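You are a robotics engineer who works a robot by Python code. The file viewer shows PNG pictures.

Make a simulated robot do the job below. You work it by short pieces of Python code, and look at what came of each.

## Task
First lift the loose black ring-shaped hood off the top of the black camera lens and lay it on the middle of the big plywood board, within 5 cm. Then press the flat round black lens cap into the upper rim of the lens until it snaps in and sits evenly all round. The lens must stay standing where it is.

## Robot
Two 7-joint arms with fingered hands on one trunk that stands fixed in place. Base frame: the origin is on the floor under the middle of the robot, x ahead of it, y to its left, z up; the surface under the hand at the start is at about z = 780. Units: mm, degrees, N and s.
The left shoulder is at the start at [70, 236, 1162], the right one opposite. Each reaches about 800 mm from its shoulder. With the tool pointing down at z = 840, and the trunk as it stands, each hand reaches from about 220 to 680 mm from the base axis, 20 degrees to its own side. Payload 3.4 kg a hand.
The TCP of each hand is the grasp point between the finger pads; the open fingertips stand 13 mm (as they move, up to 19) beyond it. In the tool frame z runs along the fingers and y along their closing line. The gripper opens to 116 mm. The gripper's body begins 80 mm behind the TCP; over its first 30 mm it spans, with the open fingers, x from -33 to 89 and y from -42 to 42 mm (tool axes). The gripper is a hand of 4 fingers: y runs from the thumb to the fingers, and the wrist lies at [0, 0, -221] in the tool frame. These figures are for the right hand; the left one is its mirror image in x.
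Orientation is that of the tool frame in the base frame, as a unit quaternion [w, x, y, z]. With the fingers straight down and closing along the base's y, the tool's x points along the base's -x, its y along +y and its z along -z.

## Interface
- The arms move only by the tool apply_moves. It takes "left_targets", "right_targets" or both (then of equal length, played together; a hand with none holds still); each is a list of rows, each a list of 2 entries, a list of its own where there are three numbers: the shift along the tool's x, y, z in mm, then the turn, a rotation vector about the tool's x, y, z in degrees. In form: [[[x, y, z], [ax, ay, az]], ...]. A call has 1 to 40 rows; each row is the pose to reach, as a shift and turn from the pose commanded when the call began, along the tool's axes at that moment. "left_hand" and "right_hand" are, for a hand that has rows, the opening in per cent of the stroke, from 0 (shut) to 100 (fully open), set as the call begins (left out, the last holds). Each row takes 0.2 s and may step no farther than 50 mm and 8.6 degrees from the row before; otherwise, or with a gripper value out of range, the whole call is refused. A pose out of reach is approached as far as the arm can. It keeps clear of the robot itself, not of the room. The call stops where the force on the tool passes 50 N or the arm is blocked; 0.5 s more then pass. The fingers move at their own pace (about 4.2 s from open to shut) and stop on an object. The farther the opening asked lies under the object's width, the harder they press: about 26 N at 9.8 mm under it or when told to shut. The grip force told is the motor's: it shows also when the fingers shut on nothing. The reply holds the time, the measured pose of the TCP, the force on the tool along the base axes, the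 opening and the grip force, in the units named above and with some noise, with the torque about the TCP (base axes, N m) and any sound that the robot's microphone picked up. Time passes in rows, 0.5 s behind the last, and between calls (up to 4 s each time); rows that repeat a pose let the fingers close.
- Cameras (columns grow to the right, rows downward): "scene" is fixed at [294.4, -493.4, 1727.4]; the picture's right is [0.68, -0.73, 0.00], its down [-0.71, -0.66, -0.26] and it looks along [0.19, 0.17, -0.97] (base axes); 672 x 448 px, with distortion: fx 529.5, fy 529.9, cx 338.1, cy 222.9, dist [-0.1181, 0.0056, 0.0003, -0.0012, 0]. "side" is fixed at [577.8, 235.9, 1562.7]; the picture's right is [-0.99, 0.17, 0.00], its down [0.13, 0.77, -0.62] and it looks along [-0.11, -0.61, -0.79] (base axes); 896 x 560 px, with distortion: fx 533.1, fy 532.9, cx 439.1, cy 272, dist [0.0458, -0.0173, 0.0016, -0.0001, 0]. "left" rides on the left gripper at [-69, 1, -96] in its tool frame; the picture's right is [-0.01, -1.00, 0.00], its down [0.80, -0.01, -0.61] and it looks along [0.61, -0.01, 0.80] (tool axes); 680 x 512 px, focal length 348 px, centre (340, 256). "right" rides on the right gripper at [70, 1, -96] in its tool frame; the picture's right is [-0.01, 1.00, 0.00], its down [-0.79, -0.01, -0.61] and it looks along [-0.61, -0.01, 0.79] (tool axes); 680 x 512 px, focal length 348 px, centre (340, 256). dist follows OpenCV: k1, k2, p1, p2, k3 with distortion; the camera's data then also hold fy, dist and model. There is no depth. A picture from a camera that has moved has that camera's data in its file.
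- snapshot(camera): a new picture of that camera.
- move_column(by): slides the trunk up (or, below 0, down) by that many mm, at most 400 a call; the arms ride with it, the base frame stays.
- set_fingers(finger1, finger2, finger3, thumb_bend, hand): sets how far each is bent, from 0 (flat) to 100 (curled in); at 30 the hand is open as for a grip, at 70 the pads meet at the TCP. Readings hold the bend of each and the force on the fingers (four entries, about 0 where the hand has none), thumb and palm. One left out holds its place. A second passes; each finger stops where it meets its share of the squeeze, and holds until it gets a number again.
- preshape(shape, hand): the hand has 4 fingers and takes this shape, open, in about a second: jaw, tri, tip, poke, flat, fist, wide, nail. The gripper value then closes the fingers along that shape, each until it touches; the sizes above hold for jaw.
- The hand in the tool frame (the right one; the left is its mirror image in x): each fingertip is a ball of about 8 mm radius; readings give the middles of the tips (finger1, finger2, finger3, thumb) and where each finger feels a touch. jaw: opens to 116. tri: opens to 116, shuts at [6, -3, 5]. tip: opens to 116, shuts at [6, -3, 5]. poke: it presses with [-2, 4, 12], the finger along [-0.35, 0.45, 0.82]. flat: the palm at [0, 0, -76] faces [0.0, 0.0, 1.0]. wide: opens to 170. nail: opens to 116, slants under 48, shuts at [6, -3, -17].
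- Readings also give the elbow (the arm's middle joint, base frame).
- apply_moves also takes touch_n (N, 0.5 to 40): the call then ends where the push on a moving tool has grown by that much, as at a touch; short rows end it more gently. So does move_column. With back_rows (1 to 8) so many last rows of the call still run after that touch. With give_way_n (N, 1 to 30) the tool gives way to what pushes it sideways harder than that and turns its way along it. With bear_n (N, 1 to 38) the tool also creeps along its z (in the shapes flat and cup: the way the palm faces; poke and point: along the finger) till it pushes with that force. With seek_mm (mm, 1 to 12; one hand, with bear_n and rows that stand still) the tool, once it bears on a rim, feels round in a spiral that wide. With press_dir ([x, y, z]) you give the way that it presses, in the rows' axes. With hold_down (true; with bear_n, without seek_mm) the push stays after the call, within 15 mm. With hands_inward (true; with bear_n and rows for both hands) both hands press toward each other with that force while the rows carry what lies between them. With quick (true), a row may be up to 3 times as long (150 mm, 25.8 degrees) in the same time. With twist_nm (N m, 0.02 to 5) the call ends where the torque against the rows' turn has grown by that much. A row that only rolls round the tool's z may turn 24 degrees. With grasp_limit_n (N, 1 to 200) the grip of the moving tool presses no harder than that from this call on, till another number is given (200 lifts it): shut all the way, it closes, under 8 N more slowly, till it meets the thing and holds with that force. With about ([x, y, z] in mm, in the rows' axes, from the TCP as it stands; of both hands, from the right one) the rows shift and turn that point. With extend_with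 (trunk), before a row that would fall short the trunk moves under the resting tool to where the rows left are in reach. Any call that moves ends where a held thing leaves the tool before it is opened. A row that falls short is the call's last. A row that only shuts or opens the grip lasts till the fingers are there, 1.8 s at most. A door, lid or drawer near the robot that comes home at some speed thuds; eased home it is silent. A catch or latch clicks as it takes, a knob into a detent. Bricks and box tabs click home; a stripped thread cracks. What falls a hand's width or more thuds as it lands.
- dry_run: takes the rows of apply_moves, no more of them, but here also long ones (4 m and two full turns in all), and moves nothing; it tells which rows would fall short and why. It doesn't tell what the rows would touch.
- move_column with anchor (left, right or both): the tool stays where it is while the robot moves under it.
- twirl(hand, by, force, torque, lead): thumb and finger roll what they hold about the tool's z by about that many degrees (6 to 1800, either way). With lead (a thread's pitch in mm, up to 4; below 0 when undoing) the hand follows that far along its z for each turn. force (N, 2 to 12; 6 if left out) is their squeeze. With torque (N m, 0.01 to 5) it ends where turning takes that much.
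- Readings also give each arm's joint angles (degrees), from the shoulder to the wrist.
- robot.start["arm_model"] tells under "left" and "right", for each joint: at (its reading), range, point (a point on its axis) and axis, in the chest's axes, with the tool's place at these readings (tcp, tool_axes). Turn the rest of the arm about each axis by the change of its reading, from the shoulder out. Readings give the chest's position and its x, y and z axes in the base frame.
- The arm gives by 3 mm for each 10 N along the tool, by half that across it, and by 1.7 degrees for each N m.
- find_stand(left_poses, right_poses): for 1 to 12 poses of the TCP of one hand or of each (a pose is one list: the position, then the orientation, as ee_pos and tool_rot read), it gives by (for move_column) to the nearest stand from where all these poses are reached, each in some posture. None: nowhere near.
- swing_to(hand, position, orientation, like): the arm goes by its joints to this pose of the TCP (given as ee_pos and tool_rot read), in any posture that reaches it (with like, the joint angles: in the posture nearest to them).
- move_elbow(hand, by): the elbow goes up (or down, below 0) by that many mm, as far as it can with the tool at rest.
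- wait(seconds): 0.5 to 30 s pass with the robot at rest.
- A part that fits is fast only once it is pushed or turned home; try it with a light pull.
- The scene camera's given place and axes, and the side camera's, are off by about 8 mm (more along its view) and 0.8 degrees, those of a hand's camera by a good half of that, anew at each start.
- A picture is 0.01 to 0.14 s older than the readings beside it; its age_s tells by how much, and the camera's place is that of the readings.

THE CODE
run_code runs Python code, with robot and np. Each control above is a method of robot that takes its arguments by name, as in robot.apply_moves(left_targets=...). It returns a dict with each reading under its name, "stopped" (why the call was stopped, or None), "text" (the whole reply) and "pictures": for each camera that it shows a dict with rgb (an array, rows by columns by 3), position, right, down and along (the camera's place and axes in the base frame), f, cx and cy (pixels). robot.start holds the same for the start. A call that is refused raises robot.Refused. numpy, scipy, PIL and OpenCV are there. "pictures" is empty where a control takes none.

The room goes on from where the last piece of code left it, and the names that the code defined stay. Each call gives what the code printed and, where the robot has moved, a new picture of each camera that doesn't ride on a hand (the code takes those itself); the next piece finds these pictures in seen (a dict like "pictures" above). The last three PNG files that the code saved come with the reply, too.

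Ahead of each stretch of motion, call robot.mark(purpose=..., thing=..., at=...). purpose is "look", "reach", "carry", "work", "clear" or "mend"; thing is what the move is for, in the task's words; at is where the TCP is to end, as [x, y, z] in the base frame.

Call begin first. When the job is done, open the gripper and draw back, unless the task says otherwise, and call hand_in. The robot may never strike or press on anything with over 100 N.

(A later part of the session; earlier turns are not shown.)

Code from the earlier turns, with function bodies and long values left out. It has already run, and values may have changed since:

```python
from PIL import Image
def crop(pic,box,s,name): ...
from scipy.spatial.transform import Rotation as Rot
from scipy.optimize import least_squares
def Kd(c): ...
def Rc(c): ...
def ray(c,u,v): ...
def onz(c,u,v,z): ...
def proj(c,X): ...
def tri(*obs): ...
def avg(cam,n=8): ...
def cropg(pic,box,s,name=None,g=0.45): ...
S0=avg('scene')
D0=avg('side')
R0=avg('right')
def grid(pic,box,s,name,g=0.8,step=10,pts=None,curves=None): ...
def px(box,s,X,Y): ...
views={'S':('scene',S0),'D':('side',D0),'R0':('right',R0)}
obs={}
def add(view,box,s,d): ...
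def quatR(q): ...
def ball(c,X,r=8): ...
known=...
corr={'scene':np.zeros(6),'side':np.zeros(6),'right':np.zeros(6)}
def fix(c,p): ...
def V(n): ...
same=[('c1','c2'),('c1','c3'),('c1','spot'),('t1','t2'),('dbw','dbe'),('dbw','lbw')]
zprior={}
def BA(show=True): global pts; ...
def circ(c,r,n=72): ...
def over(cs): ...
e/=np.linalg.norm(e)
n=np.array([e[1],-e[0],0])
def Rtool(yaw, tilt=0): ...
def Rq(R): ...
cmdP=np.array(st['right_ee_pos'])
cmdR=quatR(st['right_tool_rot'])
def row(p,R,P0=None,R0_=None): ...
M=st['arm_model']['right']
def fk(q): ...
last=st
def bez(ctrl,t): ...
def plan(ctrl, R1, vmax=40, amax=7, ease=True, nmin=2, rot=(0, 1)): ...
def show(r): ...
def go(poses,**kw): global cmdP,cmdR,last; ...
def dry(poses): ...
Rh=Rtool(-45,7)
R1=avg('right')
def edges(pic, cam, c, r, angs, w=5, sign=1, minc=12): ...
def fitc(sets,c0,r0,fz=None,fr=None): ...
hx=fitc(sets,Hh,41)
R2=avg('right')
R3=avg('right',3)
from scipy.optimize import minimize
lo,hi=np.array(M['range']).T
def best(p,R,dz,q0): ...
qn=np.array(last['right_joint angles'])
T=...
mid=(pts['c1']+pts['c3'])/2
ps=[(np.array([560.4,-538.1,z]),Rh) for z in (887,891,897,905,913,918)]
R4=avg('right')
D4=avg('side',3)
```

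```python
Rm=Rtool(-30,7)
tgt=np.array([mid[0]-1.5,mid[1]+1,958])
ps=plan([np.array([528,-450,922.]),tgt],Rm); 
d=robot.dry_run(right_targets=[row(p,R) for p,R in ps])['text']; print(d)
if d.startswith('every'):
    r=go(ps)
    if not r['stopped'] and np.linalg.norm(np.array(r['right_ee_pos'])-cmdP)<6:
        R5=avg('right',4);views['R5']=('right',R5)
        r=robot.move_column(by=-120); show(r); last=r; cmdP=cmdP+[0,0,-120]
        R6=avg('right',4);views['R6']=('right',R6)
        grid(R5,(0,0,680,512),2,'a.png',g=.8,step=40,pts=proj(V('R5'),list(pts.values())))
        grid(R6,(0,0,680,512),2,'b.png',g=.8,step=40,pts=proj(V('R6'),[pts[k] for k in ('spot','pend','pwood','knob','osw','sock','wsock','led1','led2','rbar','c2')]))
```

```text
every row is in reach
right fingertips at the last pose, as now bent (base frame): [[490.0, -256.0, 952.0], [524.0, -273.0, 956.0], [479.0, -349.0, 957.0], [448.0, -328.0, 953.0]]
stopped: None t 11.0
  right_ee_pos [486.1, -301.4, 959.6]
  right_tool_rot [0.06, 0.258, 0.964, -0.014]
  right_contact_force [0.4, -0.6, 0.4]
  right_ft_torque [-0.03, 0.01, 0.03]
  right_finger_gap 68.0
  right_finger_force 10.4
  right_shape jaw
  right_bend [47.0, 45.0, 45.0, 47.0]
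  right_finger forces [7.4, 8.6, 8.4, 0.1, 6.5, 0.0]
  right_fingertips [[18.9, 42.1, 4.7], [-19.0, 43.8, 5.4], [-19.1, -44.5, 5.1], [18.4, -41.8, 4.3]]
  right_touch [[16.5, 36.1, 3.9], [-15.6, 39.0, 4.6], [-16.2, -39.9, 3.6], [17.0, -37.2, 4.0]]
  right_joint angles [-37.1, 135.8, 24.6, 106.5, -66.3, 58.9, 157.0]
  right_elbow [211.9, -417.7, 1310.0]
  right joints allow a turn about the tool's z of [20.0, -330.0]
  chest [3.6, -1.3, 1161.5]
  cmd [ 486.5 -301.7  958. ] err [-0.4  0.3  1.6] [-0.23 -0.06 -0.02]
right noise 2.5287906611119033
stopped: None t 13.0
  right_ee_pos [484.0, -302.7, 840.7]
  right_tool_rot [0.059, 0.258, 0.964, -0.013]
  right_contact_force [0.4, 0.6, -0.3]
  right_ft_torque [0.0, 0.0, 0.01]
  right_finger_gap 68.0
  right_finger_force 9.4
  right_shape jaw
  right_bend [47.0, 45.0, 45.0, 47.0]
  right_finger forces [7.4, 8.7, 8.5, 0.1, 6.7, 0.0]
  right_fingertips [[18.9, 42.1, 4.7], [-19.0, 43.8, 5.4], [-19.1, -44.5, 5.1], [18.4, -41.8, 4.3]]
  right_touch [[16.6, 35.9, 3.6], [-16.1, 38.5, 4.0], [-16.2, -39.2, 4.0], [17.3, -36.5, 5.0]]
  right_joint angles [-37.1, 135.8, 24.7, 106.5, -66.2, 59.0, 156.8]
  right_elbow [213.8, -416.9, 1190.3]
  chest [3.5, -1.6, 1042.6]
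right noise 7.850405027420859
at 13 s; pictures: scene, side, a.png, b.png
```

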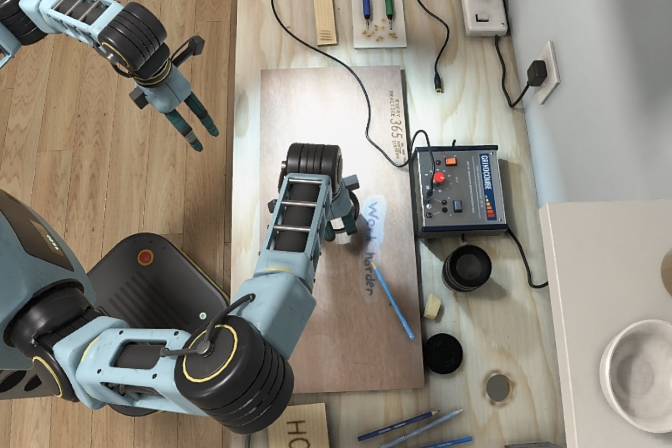

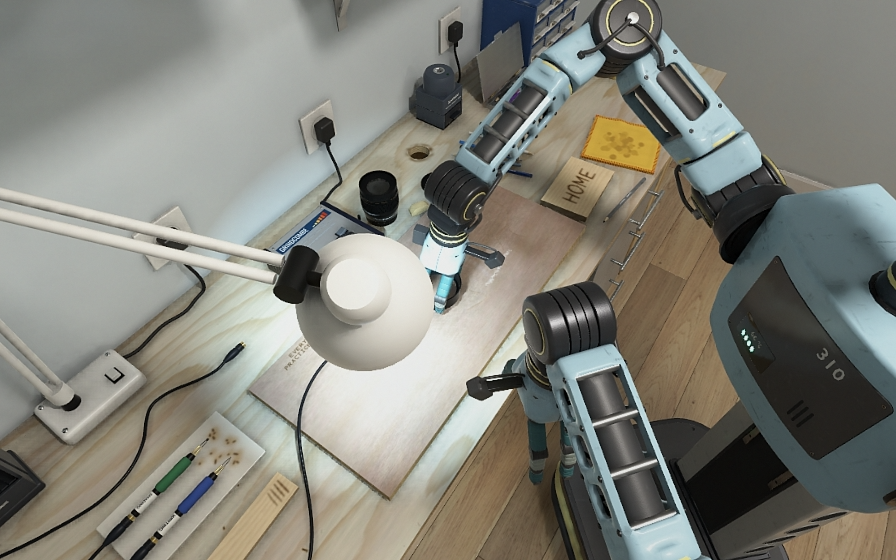

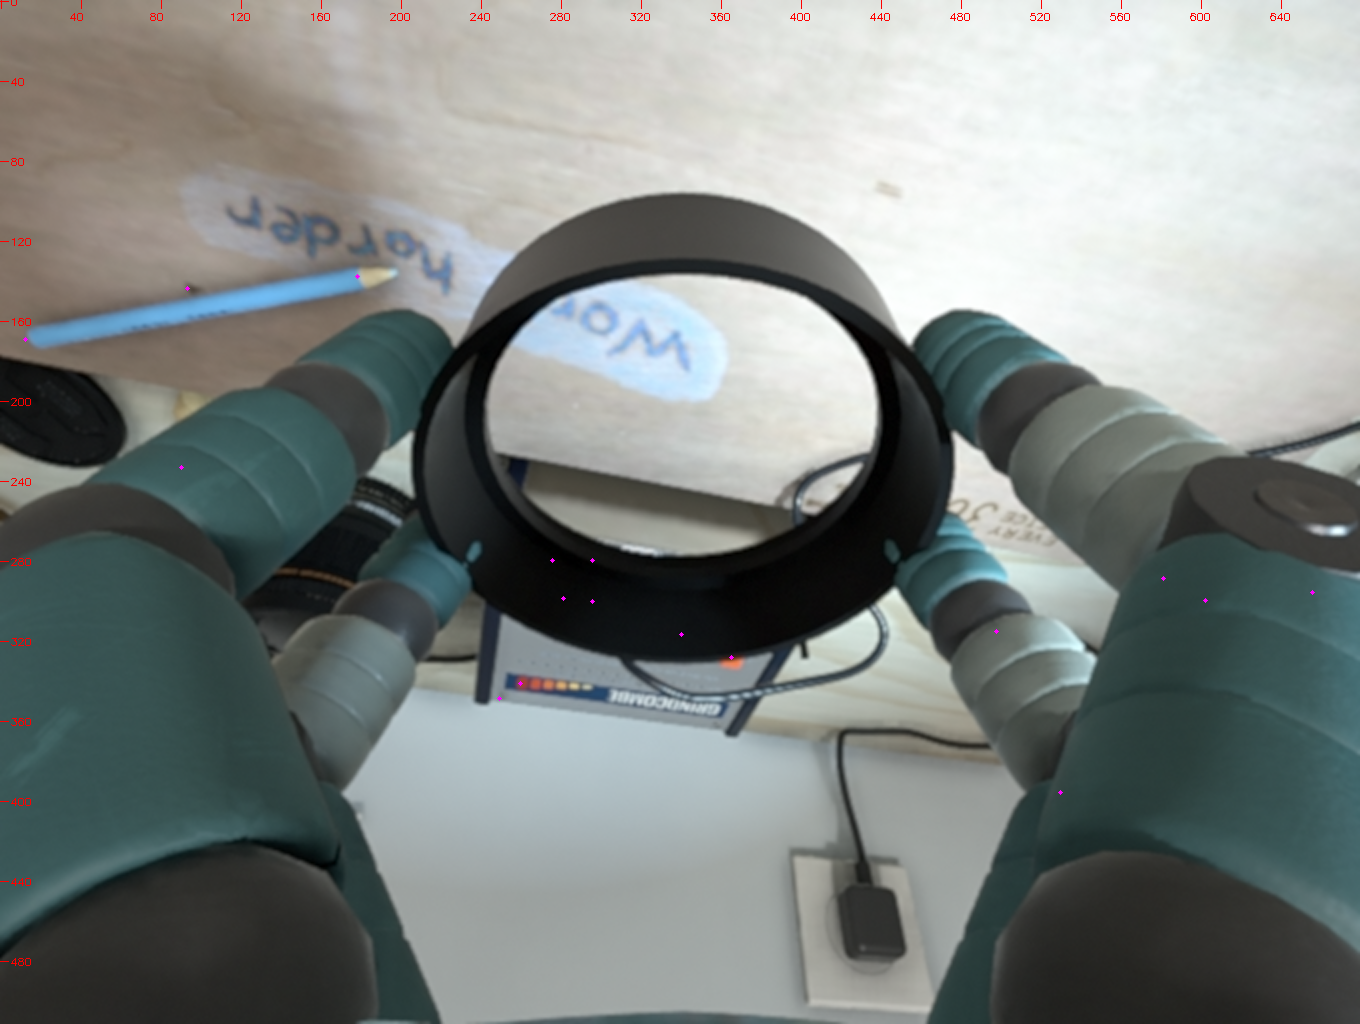

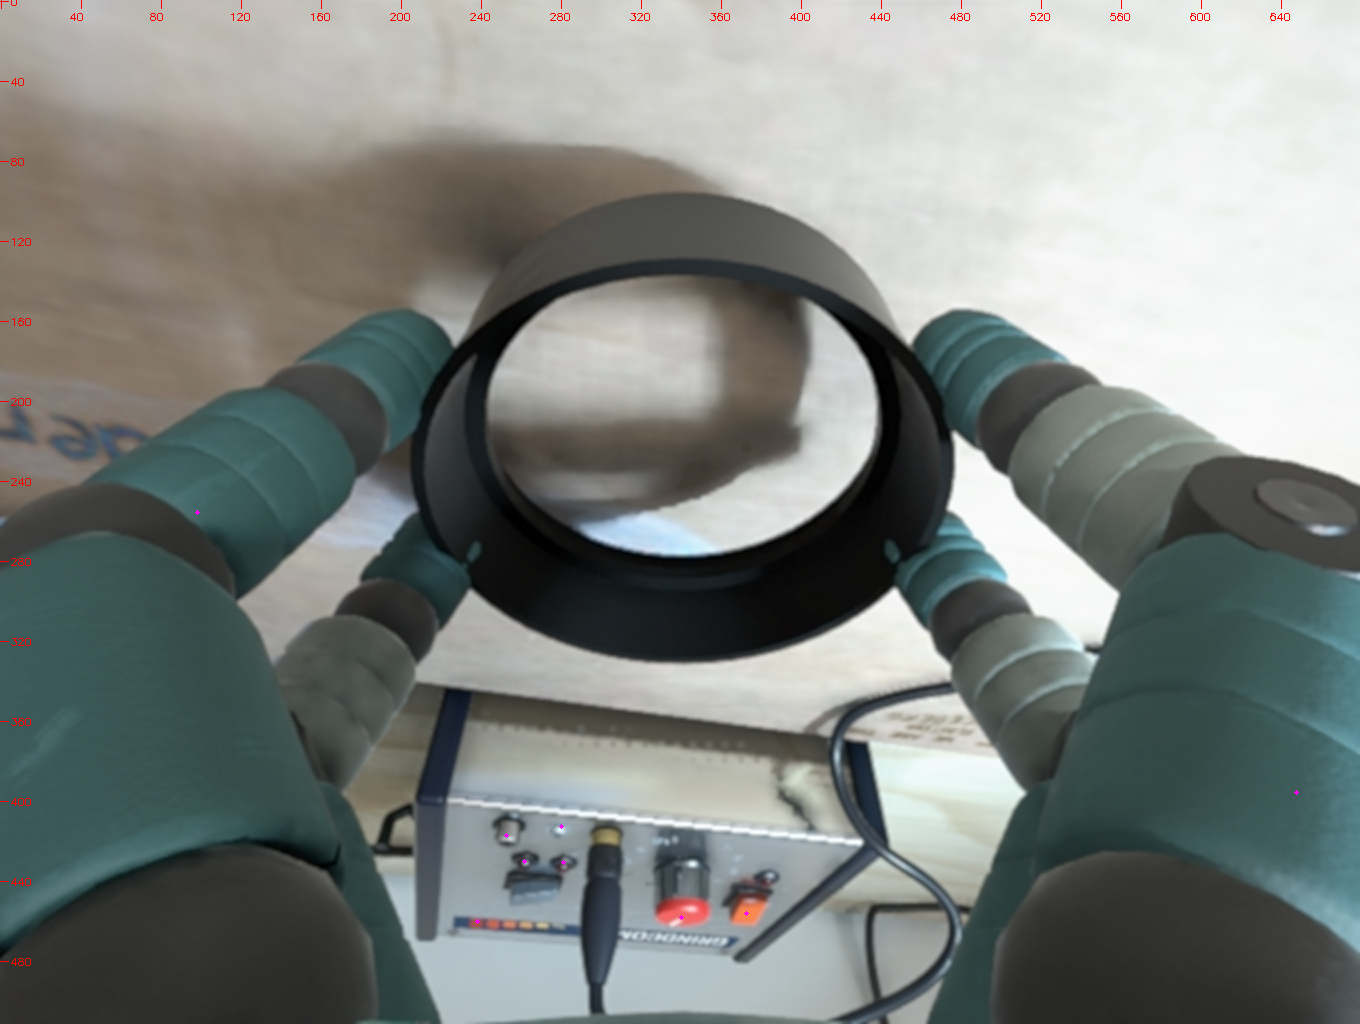

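```python
S1=avg('scene');D1=avg('side')
ps=[(cmdP+[0,0,-d],Rm) for d in (4,8,10,12,14,16,18,20,22)]
r=go(ps,touch_n=3)
print(r['text'][:200])
R7=avg('right',3);grid(R7,(0,0,680,512),1,'a.png',g=.8,step=40)
A=grid(S1,(430,230,505,305),9,None,g=.5);B=grid(D1,(340,155,415,230),9,None,g=.5)
Image.fromarray(np.hstack([A,B])).save('b.png')
```

```text
scene noise 0.6903534910121027
side noise 0.6903213693713566
stopped: stopped in row 9 (right hand): the force on the tool changed by as much as was asked; the commanded pose now lies on the row's line, as far along as the tool got t 15.6
  right_ee_pos [486.9, -302.2, 819.7]
  right_tool_rot [0.059, 0.258, 0.964, -0.014]
  right_contact_force [-0.5, 0.8, 0.4]
  right_ft_torque [-0.01, 0.03, 0.01]
  right_finger_gap 68.0
  right_finger_force 9.9
  right_shape jaw
  right_bend [47.0, 45.0, 45.0, 47.0]
  right_finger forces [7.6, 8.5, 8.3, 0.0, 6.7, 0.0]
  right_fingertips [[18.9, 42.1, 4.7], [-19.0, 43.8, 5.4], [-19.1, -44.5, 5.1], [18.4, -41.8, 4.3]]
  right_touch [[16.1, 35.6, 3.8], [-17.1, 39.3, 4.1], [-16.4, -39.2, 4.1], [17.3, -37.1, 4.1]]
  right_joint angles [-39.9, 136.5, 24.0, 106.1, -67.4, 56.0, 157.5]
  right_elbow [221.8, -414.6, 1181.1]
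  right joints allow a turn about the tool's z of [20.0, -330.0]
  stopped in row 9 (right hand) the force on the tool changed by as much as was asked; the commanded pose now lies on the row's line, as far along as the tool got
  chest [3.4, -1.5, 1042.5]
  cmd [ 486.9 -302.2  819.7] err [0. 0. 0.] [-0.2   0.05 -0.02]
time: 15.6
left_ee_pos: [412.3, -9.8, 922.6]
left_tool_rot: [0.0, 0.0, 1.0, 0.001]
left_contact_force: [-0.2, -0.6, 0.1]
left_ft_torque: [-0.01, 0.01, 0.0]
left_finger_gap: 115.7
left_finger_force: 0.
right noise 1.0817434231067022
at 16 s; pictures: scene, side, a.png, b.png
```

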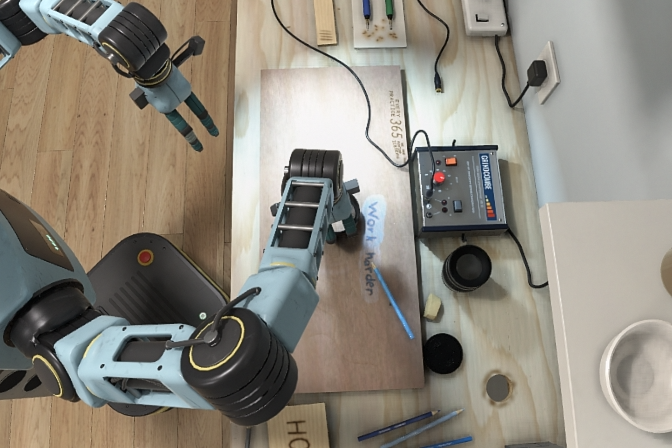

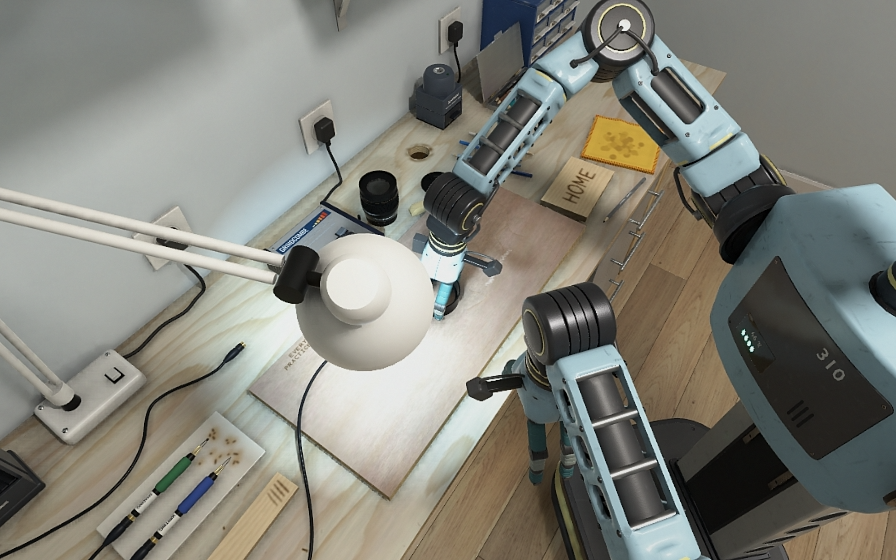

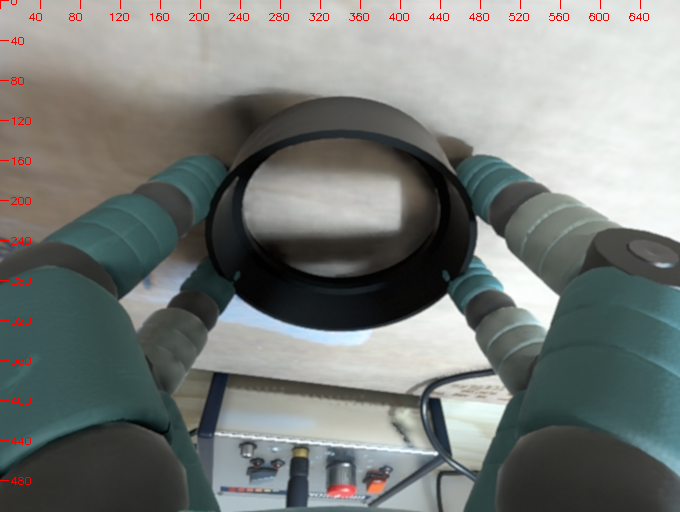

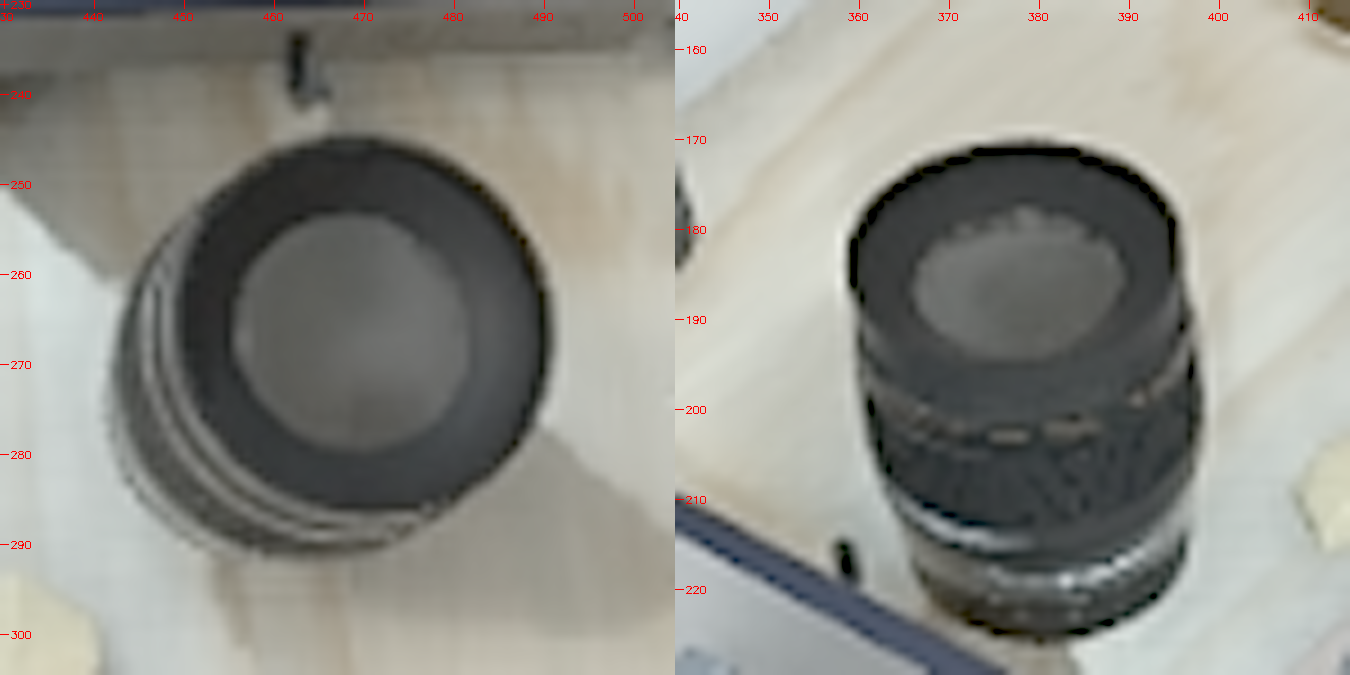

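```python
add('R2',(0,0),2,dict(tdot=(354,181),led1=(1256,210),led2=(1328,212),sock=(1319,36)))
add('R4',(0,0),2,dict(tdot=(389,141),led1=(1156,153),led2=(1217,155)))
add('R5',(0,0),2,dict(spot=(192,290),pend=(28,339),pwood=(360,277),rbar=(523,683),osw=(732,661)))
add('R6',(0,0),2,dict(knob=(682,916),osw=(747,912),rbar=(476,923),led1=(525,863),led2=(563,865),sock=(507,838)))
BA()
Cc=np.array([434.8,-607,787.])
sets=[(V('R1'),edges(R1,V('R1'),Cc,34.5,np.arange(-170,-20,5))),(V('R4'),edges(R4,V('R4'),Cc,34.5,np.arange(-130,-20,5))),(V('R2'),edges(R2,V('R2'),Cc,34.5,np.arange(-90,-20,5),w=7)),(V('S'),edges(S0,V('S'),Cc,34.5,np.arange(-130,50,6),w=2)),(V('D'),edges(D0,V('D'),Cc,34.5,np.arange(-170,-10,6),w=2)),(V('R0'),edges(R0,V('R0'),Cc,34.5,np.arange(-40,30,6),w=3)),(V('R5'),edges(R5,V('R5'),Cc,34.5,np.arange(-90,-20,6),w=4))]
cx=fitc(sets,Cc,34.5)
Lc=np.array([562,-539.2,869.])
lsets=[(V('R4'),edges(R4,V('R4'),Lc,35,np.arange(-115,20,4),w=7)),(V('S'),edges(S1,V('S'),Lc,35,np.arange(-130,50,6),w=2)),(V('D'),edges(D1,V('D'),Lc,35,np.arange(-170,-10,6),w=2))]
lx=fitc(lsets,Lc,35)
for uv in[(414,68),(404,135),(502,198),(545,195),(577,130)]:
    X=onz(V('R1'),uv[0]/2,uv[1]/2,788); print('eraser',((X-cx[:3])@n).round(1),((X-cx[:3])@e).round(1))
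print('board edge',(onz(V('R1'),100,19,pts['c1'][2])-cx[:3])@n)
grid(R1,(20,0,300,165),4,'a.png',g=.5,step=20,pts=sets[0][1],curves=[proj(V('R1'),circ(cx[:3],cx[3])),proj(V('R1'),circ(cx[:3]-[0,0,4],cx[3]))])
grid(R4,(235,20,455,250),4,'b.png',g=.5,step=20,pts=lsets[0][1],curves=[proj(V('R4'),circ(lx[:3],lx[3]))])
```

```text
scene [-7.92 -3.1   0.   -0.48 -0.33  0.06] [2.68 2.49 1.32 0.17 0.18 0.09]
side [ 1.28 -2.78 -1.85  0.06  0.06 -0.14] [1.99 2.13 2.02 0.15 0.12 0.12]
right [ 1.02  2.59  4.68  0.14 -0.16  0.23] [0.78 0.8  0.95 0.09 0.11 0.08]
spot [ 436.  -482.4  798.8] [0.6 0.8 1.3]
pend [ 416.6 -550.7  804.3] [0.5 0.8 1.3]
pwood [ 462.9 -419.5  806.3] [0.7 0.8 1.4]
dbw [ 346.3 -660.1  785.3] [0.7 1.  1.6]
dbe [ 229.7 -595.9  785.3] [0.8 1.1 1.7]
lbw [ 375.7 -690.6  785.3] [0.7 1.1 1.7]
mbe [ 361.4 -739.8  783.5] [0.8 1.4 2.4]
c1 [ 368.8 -620.2  798.8] [0.8 1.  1.3]
knob [ 654.3 -397.9  851.1] [1.  0.8 1.2]
osw [ 698.1 -393.4  840.3] [1.1 0.8 1.3]
sock [ 594.9 -429.7  837. ] [0.7 0.6 1.1]
wsock [ 607.  -417.2  831.9] [1.3 0.7 1.9]
led1 [ 620.2 -443.   835.2] [0.8 0.7 1.2]
led2 [ 630.3 -433.6  834.5] [0.8 0.7 1.2]
rbar [ 670.7 -510.7  833.2] [0.8 0.8 1.2]
c2 [ 805.7 -182.4  798.8] [1.4 1.1 1.4]
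c3 [608.4  13.9 798.9] [1.1 1.  1.4]
plug [ 821.9 -272.1  791.1] [1.4 1.  1.7]
screw [1021.5 -276.4  814.9] [1.9 1.3 2.2]
t1 [ 855.  -159.9  789.7] [1.5 1.1 1.7]
t2 [780.  -84.  789.7] [1.4 1.1 1.7]
gtip [ 859.9 -112.5  800.1] [1.6 1.1 2. ]
tdot [ 492.6 -588.1  781.8] [0.6 1.  2.1]
bscrew [ 674.6 -528.6  834.3] [1.4 0.9 1.8]
cost 113.69151602904317 [('R0', 'sock', array([-0.5,  1.1])), ('R0', 'bscrew', array([ 1.1, -0.9])), ('R1', 'sock', array([-0.8,  2.8])), ('R1', 'led1', array([-0.3,  1.9])), ('R1', 'led2', array([-0.7,  2.2])), ('R1', 'tdot', array([0.6, 1.1])), ('R2', 'sock', array([ 0.2, -1.6])), ('R2', 'led1', array([ 4.7, -2.9])), ('R2', 'led2', array([ 3.4, -3.3])), ('R2', 'tdot', array([ 1.1, -1.4])), ('R4', 'led1', array([-5.3,  1.1])), ('R4', 'led2', array([-6.7,  0.9])), ('R4', 'tdot', array([-3.9,  0.4])), ('R5', 'osw', array([ 0. , -1.4])), ('D', 'known', array([ 0.2, -1.1])), ('R0', 'known', array([-4.9,  0.1])), ('R0', 'known', array([-4.6, -0. ])), ('R0', 'known', array([ 0.3, -2. ])), ('R0', 'known', array([3.3, 2.1]))]
fit [ 435.14 -608.39  786.37   35.7 ] med res 0.42 n,e 737.7 -123.5 145
fit [ 563.12 -538.88  868.49   36.26] med res 0.33 n,e 779.3 16.1 93
eraser -29.6 67.2
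eraser -13.6 60.1
eraser 3.6 84.3
eraser 2.8 97.1
eraser -14.6 108.4
board edge -38.37652508319454
at 16 s; pictures: a.png, b.png
```

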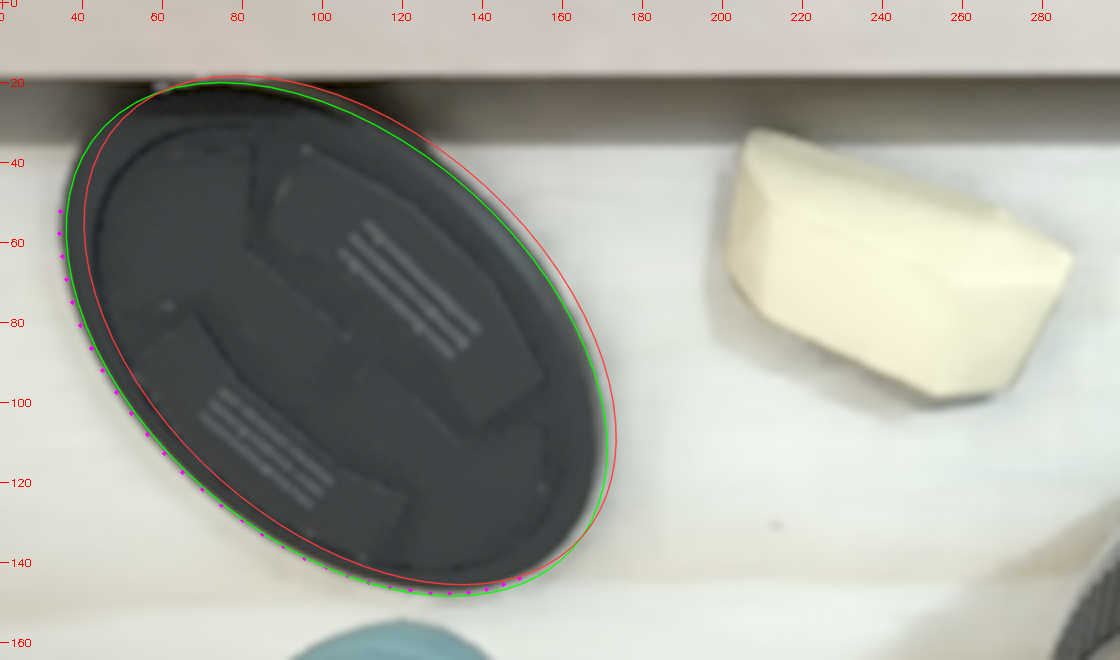

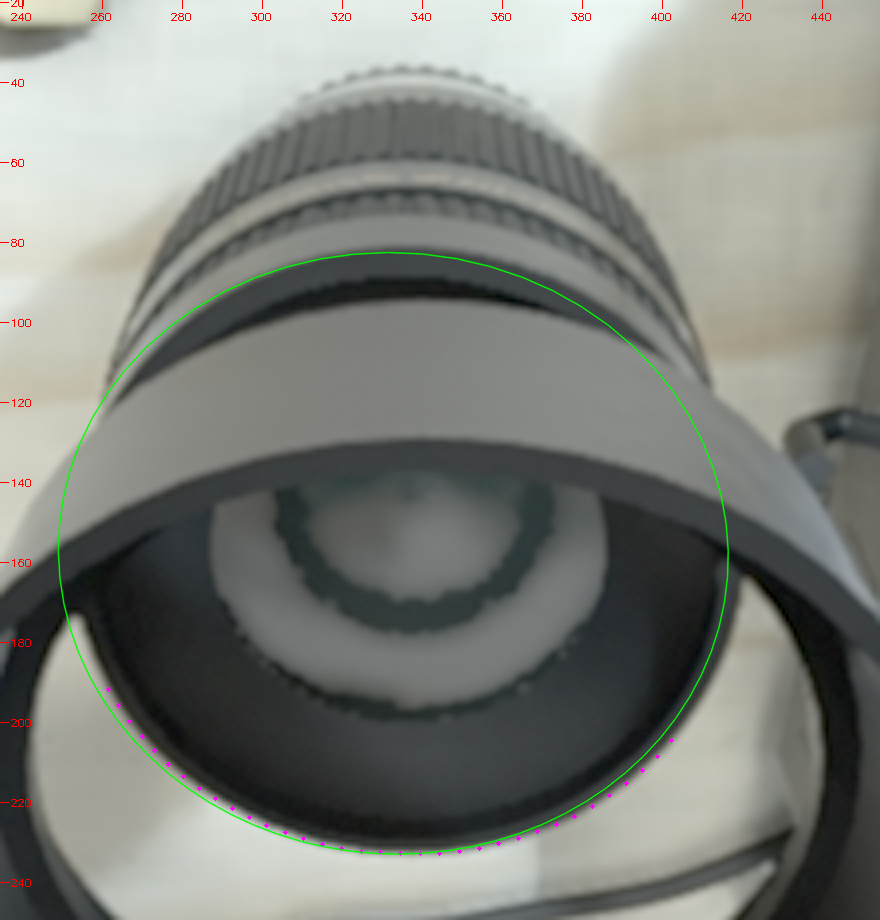

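```python
off={}
def vfix(nm,pc,po):
    c=fix(views[nm][1],pc)
    if po is not None:
        c=fix(c,np.r_[0,0,0,po[3:]]); c['position']=c['position']+po[:3]
    return c
def V(nm): return vfix(nm,corr[views[nm][0]],off.get(nm))
sig={'led1':2,'led2':2,'sock':2.5,'knob':1.2,'osw':1.2,'rbar':1}
def BA(show=True):
    global pts
    names=[k for k in obs if len(obs[k])>1]
    X0=[tri(*[(V(v),*uv) for v,uv in obs[k].items()])[0] for k in names]
    cams=list(corr); hv=[v for v in views if views[v][0]=='right' and any(v in obs[k] for k in names)]; b=18+6*len(hv)
    def res(p,det=False):
        cs={v:vfix(v,p[6*cams.index(t):6*cams.index(t)+6],p[18+6*hv.index(v):24+6*hv.index(v)] if v in hv else None) for v,(t,c) in views.items()}
        X=dict(zip(names,p[b:].reshape(-1,3))); r=[];dd=[]
        for v in cs:
            ks=[k for k in names if v in obs[k]]
            if not ks: continue
            er=proj(cs[v],[X[k] for k in ks])-np.array([obs[k][v] for k in ks])
            s=np.array([0.4 if v in('S','D') else sig.get(k,.6) for k in ks])[:,None]
            r+=list((er/s).ravel()); dd+=[(v,k,x.round(1)) for k,x in zip(ks,er)]
        for v,Xk,uv,s in known:
            er=proj(cs[v] if v in('S','D') else vfix(v,p[12:18],None),Xk)[0]-uv; r+=list(er/s); dd.append((v,'known',er.round(1)))
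        for a,c in same: r.append((X[a][2]-X[c][2])/0.5)
        for a,(z,s) in zprior.items(): r.append((X[a][2]-z)/s)
        for i,t in enumerate(cams):
            k=0.55 if t=='right' else 1
            r+=list(p[6*i:6*i+6]/(k*np.array([5,5,8,.5,.5,.5])))
        r+=list((p[18:b].reshape(-1,6)/np.array([1.1,1.1,1.1,.1,.1,.1])).ravel())
        return dd if det else np.array(r)
    p0=np.concatenate([corr[t] for t in cams]+[off.get(v,np.zeros(6)) for v in hv]+X0)
    s=least_squares(res,p0,loss='soft_l1',f_scale=2,max_nfev=25)
    cov=np.linalg.inv(s.jac.T@s.jac); sd=np.sqrt(np.diag(cov))
    for i,t in enumerate(cams): corr[t]=s.x[6*i:6*i+6]; print(t,corr[t].round(2),sd[6*i:6*i+6].round(2))
    for i,v in enumerate(hv): off[v]=s.x[18+6*i:24+6*i]; print(v,off[v].round(2))
    pts=dict(zip(names,s.x[b:].reshape(-1,3)))
    for i,k in enumerate(names):
        if show is True or (show and k in show): print(k,pts[k].round(1),sd[b+3*i:b+3+3*i].round(1))
    print('cost',s.cost,[d for d in res(s.x,True) if np.abs(d[2]).max()>1.5])
BA(show=('spot','c1','tdot','dbw'))
def reset_sets(sets,names): return [(V(nm),E) for nm,(c,E) in zip(names,sets)]
cn=['R1','R4','R2','S','D','R0','R5']
sets=reset_sets(sets,cn); cx=fitc(sets,Cc,34.5)
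lsets=reset_sets(lsets,['R4','S','D']); lx=fitc(lsets,Lc,35)
grid(R1,(20,0,300,165),4,'a.png',g=.5,step=20,pts=sets[0][1],curves=[proj(V('R1'),circ(cx[:3],cx[3])),proj(V('R1'),circ(cx[:3]-[0,0,3],cx[3]))])
grid(R4,(235,20,455,250),4,'b.png',g=.5,step=20,pts=lsets[0][1],curves=[proj(V('R4'),circ(lx[:3],lx[3]))])
```

```text
scene [-6.94 -3.48  0.31 -0.44 -0.24  0.04] [2.79 2.72 1.71 0.19 0.19 0.11]
side [ 0.68 -2.42 -1.3   0.04 -0.   -0.09] [2.11 2.31 2.31 0.16 0.14 0.14]
right [ 0.43  2.68  4.65  0.03 -0.2   0.24] [0.88 0.9  1.1  0.16 0.16 0.14]
R0 [ 0.17  0.43  0.46 -0.01 -0.01 -0.03]
R1 [ 0.54 -0.06  0.17  0.02 -0.01 -0.02]
R2 [-0.16  1.46 -0.1  -0.01 -0.05  0.03]
R4 [-1.23 -1.23 -0.1  -0.01  0.06  0.01]
R5 [-0.14 -0.2   0.09  0.    0.01  0.03]
R6 [ 0.31  0.19 -0.   -0.   -0.03  0.  ]
spot [ 435.3 -482.3  799.2] [0.9 1.  1.6]
dbw [ 345.8 -659.6  785.7] [1.  1.5 2. ]
c1 [ 368.3 -619.8  799.1] [1.  1.3 1.6]
tdot [ 492.1 -587.5  782.3] [1.  1.3 2.5]
cost 24.411793937890174 [('R0', 'known', array([-3.4,  0.6])), ('R0', 'known', array([-3.3,  0.4])), ('R0', 'known', array([ 1.6, -1.6])), ('R0', 'known', array([5.1, 2.5]))]
fit [ 434.58 -608.15  786.82   35.53] med res 0.23 n,e 737.2 -123.7 145
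fit [ 562.46 -539.23  868.32   36.13] med res 0.13 n,e 779.0 15.4 93
at 16 s; pictures: a.png, b.png
```

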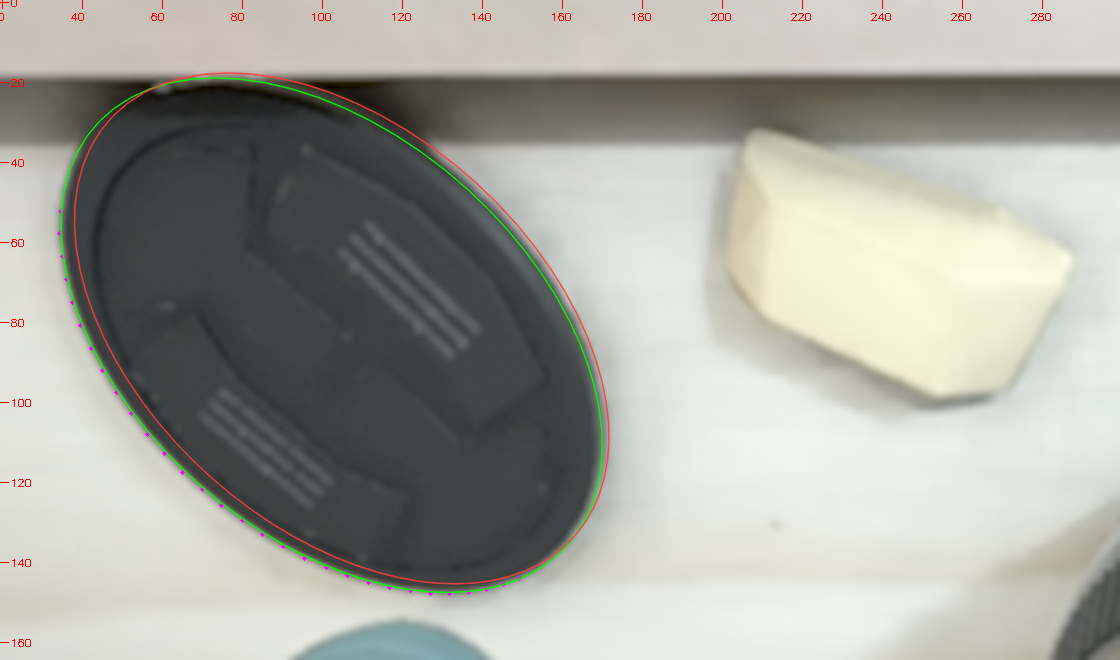

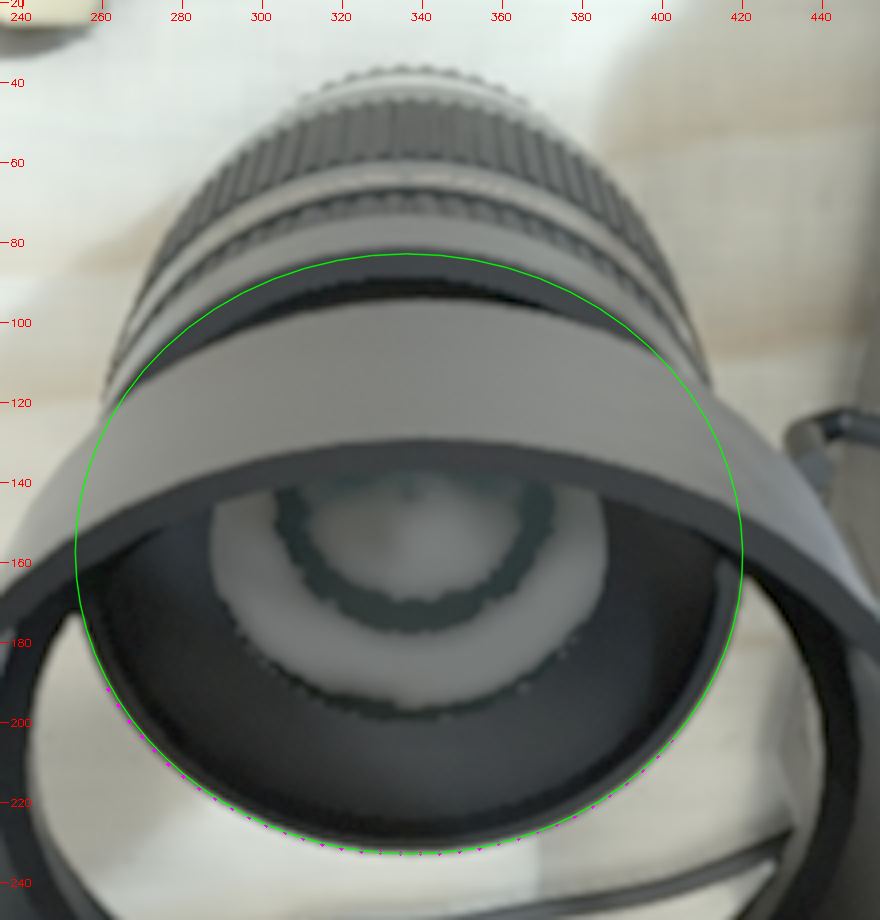

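```python
for t in (1.5,2,2.5,3):
    R=Rtool(-45,t)
    print(t,best(np.array([562.5,-539.2,873]),R,-120,qn),best(np.array([562.5,-539.2,895]),R,-120,qn))
    for d in (0,4,7):
        p_=np.array([562.5,-539.2,872])+d*np.array([.85,-.52,0])
        print('  ',d,robot.dry_run(right_targets=[row(cmdP+[0,0,50],Rm),row([434.6,-608,840],R),row([434.6,-608,793],R),row([434.6,-608,890],R),row(p_+[0,0,22],R),row(p_,R)])['text'].split('\n')[0])
```

```text
1.5 (array([-66., 147.,   1.,  29., -14.,  81., 107.,  -0.]), np.float64(0.0)) (array([-66., 147.,   5.,  25., -18.,  85., 107.,   0.]), np.float64(0.0))
   0 every row is in reach
   4 every row is in reach
   7 every row is in reach
2 (array([-65., 146.,   5.,  31., -20.,  79., 108.,   1.]), np.float64(0.0)) (array([-64., 145.,   9.,  28., -24.,  83., 109.,   2.]), np.float64(0.0))
   0 every row is in reach
   4 every row is in reach
   7 every row is in reach
2.5 (array([-64., 145.,   8.,  33., -24.,  78., 110.,   2.]), np.float64(0.0)) (array([-63., 144.,  13.,  30., -28.,  82., 110.,   3.]), np.float64(0.0))
   0 every row is in reach
   4 every row is in reach
   7 every row is in reach
3 (array([-63., 144.,  10.,  35., -27.,  77., 111.,   3.]), np.float64(0.0)) (array([-62., 143.,  15.,  33., -32.,  81., 112.,   4.]), np.float64(0.0))
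   0 every row is in reach
   4 every row is in reach
   7 every row is in reach
at 16 s; pictures: scene, side
```

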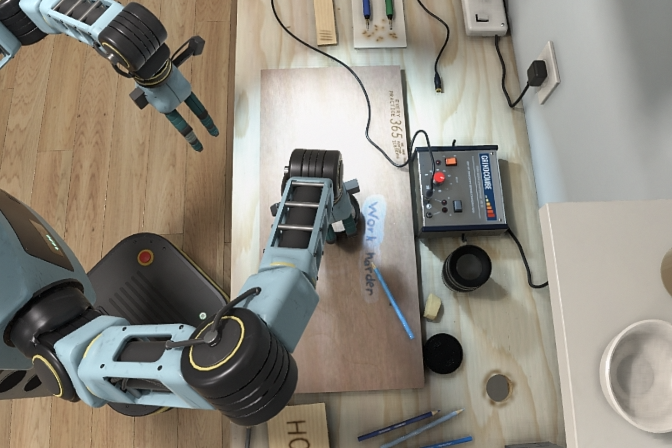

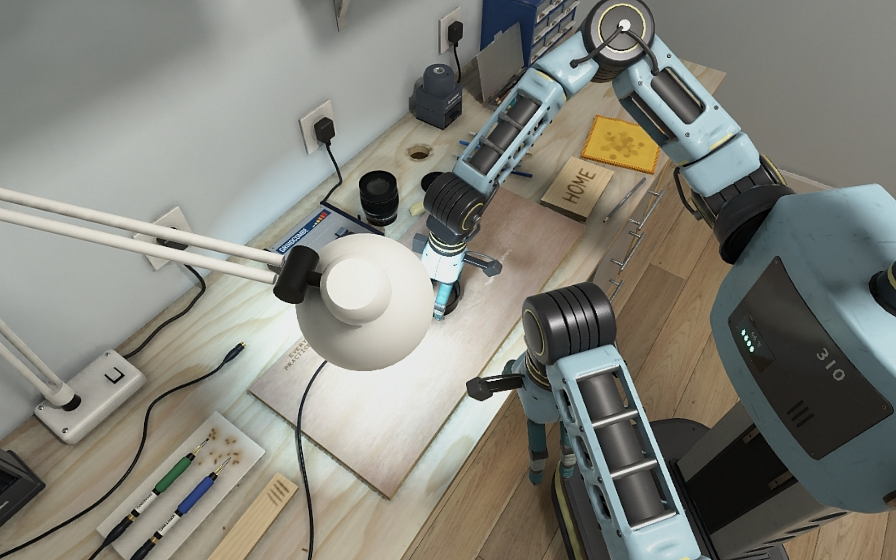

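```python
robot.mark(purpose='clear',thing='black ring-shaped hood',at=[float(cmdP[0]),float(cmdP[1]),852.])
r=go([(cmdP,cmdR)],right_hand=76)
ps=plan([cmdP+[0,0,33]],Rm,vmax=20)
r=go(ps)
Rc_=Rtool(-45,3)
cg=np.array([cx[0],cx[1],794])-0.3*n
robot.mark(purpose='reach',thing='black lens cap',at=[float(x) for x in cg])
ps=plan([630*n-50*e+[0,0,875],cg+[0,0,75],cg+[0,0,28]],Rc_)
r=go(ps,right_hand=63)
R8=avg('right');views['R8']=('right',R8);st8=r
grid(R8,(0,0,680,512),2,'a.png',g=.6,step=40,curves=[proj(V('R8'),circ(cx[:3],cx[3]))],pts=proj(V('R8'),[pts[k] for k in ('tdot','c1','dbw','lbw','pend','mbe')]))
```

```text
stopped: None t 16.8
  left_mean force [-0.2, 0.0, -0.23]
  right_ee_pos [486.2, -303.3, 819.7]
  right_tool_rot [0.059, 0.258, 0.964, -0.013]
  right_contact_force [0.2, -1.1, 0.7]
  right_mean force [-0.24, -0.2, 0.34]
  right_ft_torque [0.0, 0.01, 0.02]
  right_finger_gap 88.2
  right_finger_force 0.1
  right_shape jaw
  right_bend [40.0, 39.0, 39.0, 40.0]
  right_finger forces [0.1, 0.0, 0.0, 0.1, 0.0, 0.0]
  right_fingertips [[19.0, 51.6, 5.2], [-18.9, 53.4, 5.4], [-18.6, -52.6, 4.4], [19.3, -52.9, 5.5]]
  right_joint angles [-39.7, 136.4, 23.8, 106.3, -67.5, 56.0, 157.5]
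  right_elbow [221.8, -416.1, 1183.1]
  right joints allow a turn about the tool's z of [20.0, -330.0]
  chest [3.5, -1.5, 1042.6]
  cmd [ 486.9 -302.2  819.7] err [-0.7 -1.1  0. ] [-0.31  0.08 -0.01]
stopped: None t 17.8
  right_ee_pos [486.8, -302.0, 852.4]
  right_tool_rot [0.059, 0.257, 0.964, -0.014]
  right_contact_force [0.1, -0.4, -1.5]
  right_ft_torque [-0.01, -0.02, 0.01]
  right_finger_gap 88.1
  right_finger_force 0.0
  right_shape jaw
  right_bend [40.0, 39.0, 39.0, 40.0]
  right_finger forces [0.1, 0.0, 0.0, 0.0, 0.0, 0.0]
  right_fingertips [[19.0, 51.6, 5.2], [-18.9, 53.4, 5.4], [-18.6, -52.6, 4.4], [19.3, -52.9, 5.5]]
  right_joint angles [-35.7, 136.1, 24.8, 105.9, -64.6, 60.3, 155.7]
  right_elbow [210.9, -413.8, 1192.9]
  right joints allow a turn about the tool's z of [20.0, -330.0]
  chest [3.4, -1.5, 1042.6]
  cmd [ 486.9 -302.2  852.7] err [-0.1  0.2 -0.3] [-0.21  0.05 -0.13]
stopped: None t 20.6
  right_ee_pos [431.3, -606.3, 820.5]
  right_tool_rot [0.025, 0.381, 0.924, -0.008]
  right_contact_force [0.0, 0.0, 0.3]
  right_ft_torque [-0.01, -0.01, -0.01]
  right_finger_gap 72.1
  right_finger_force 0.1
  right_shape jaw
  right_bend [45.0, 45.0, 45.0, 45.0]
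  right_finger forces [0.0, 0.0, 0.0, 0.0, 0.0, 0.0]
  right_fingertips [[19.0, 44.6, 5.4], [-18.8, 43.7, 4.9], [-19.0, -45.2, 4.0], [19.0, -44.5, 4.7]]
  right_joint angles [-29.1, 110.5, 6.5, 71.3, -65.9, 71.4, 119.4]
  right_elbow [142.7, -490.9, 1116.2]
  right joints allow a turn about the tool's z of [80.0, -290.0]
  chest [2.3, -3.0, 1043.2]
  cmd [ 434.4 -607.9  822. ] err [-3.1  1.6 -1.5] [-0.25  0.   -0.18]
right noise 2.5078420948829367
at 21 s; pictures: scene, side, a.png
```

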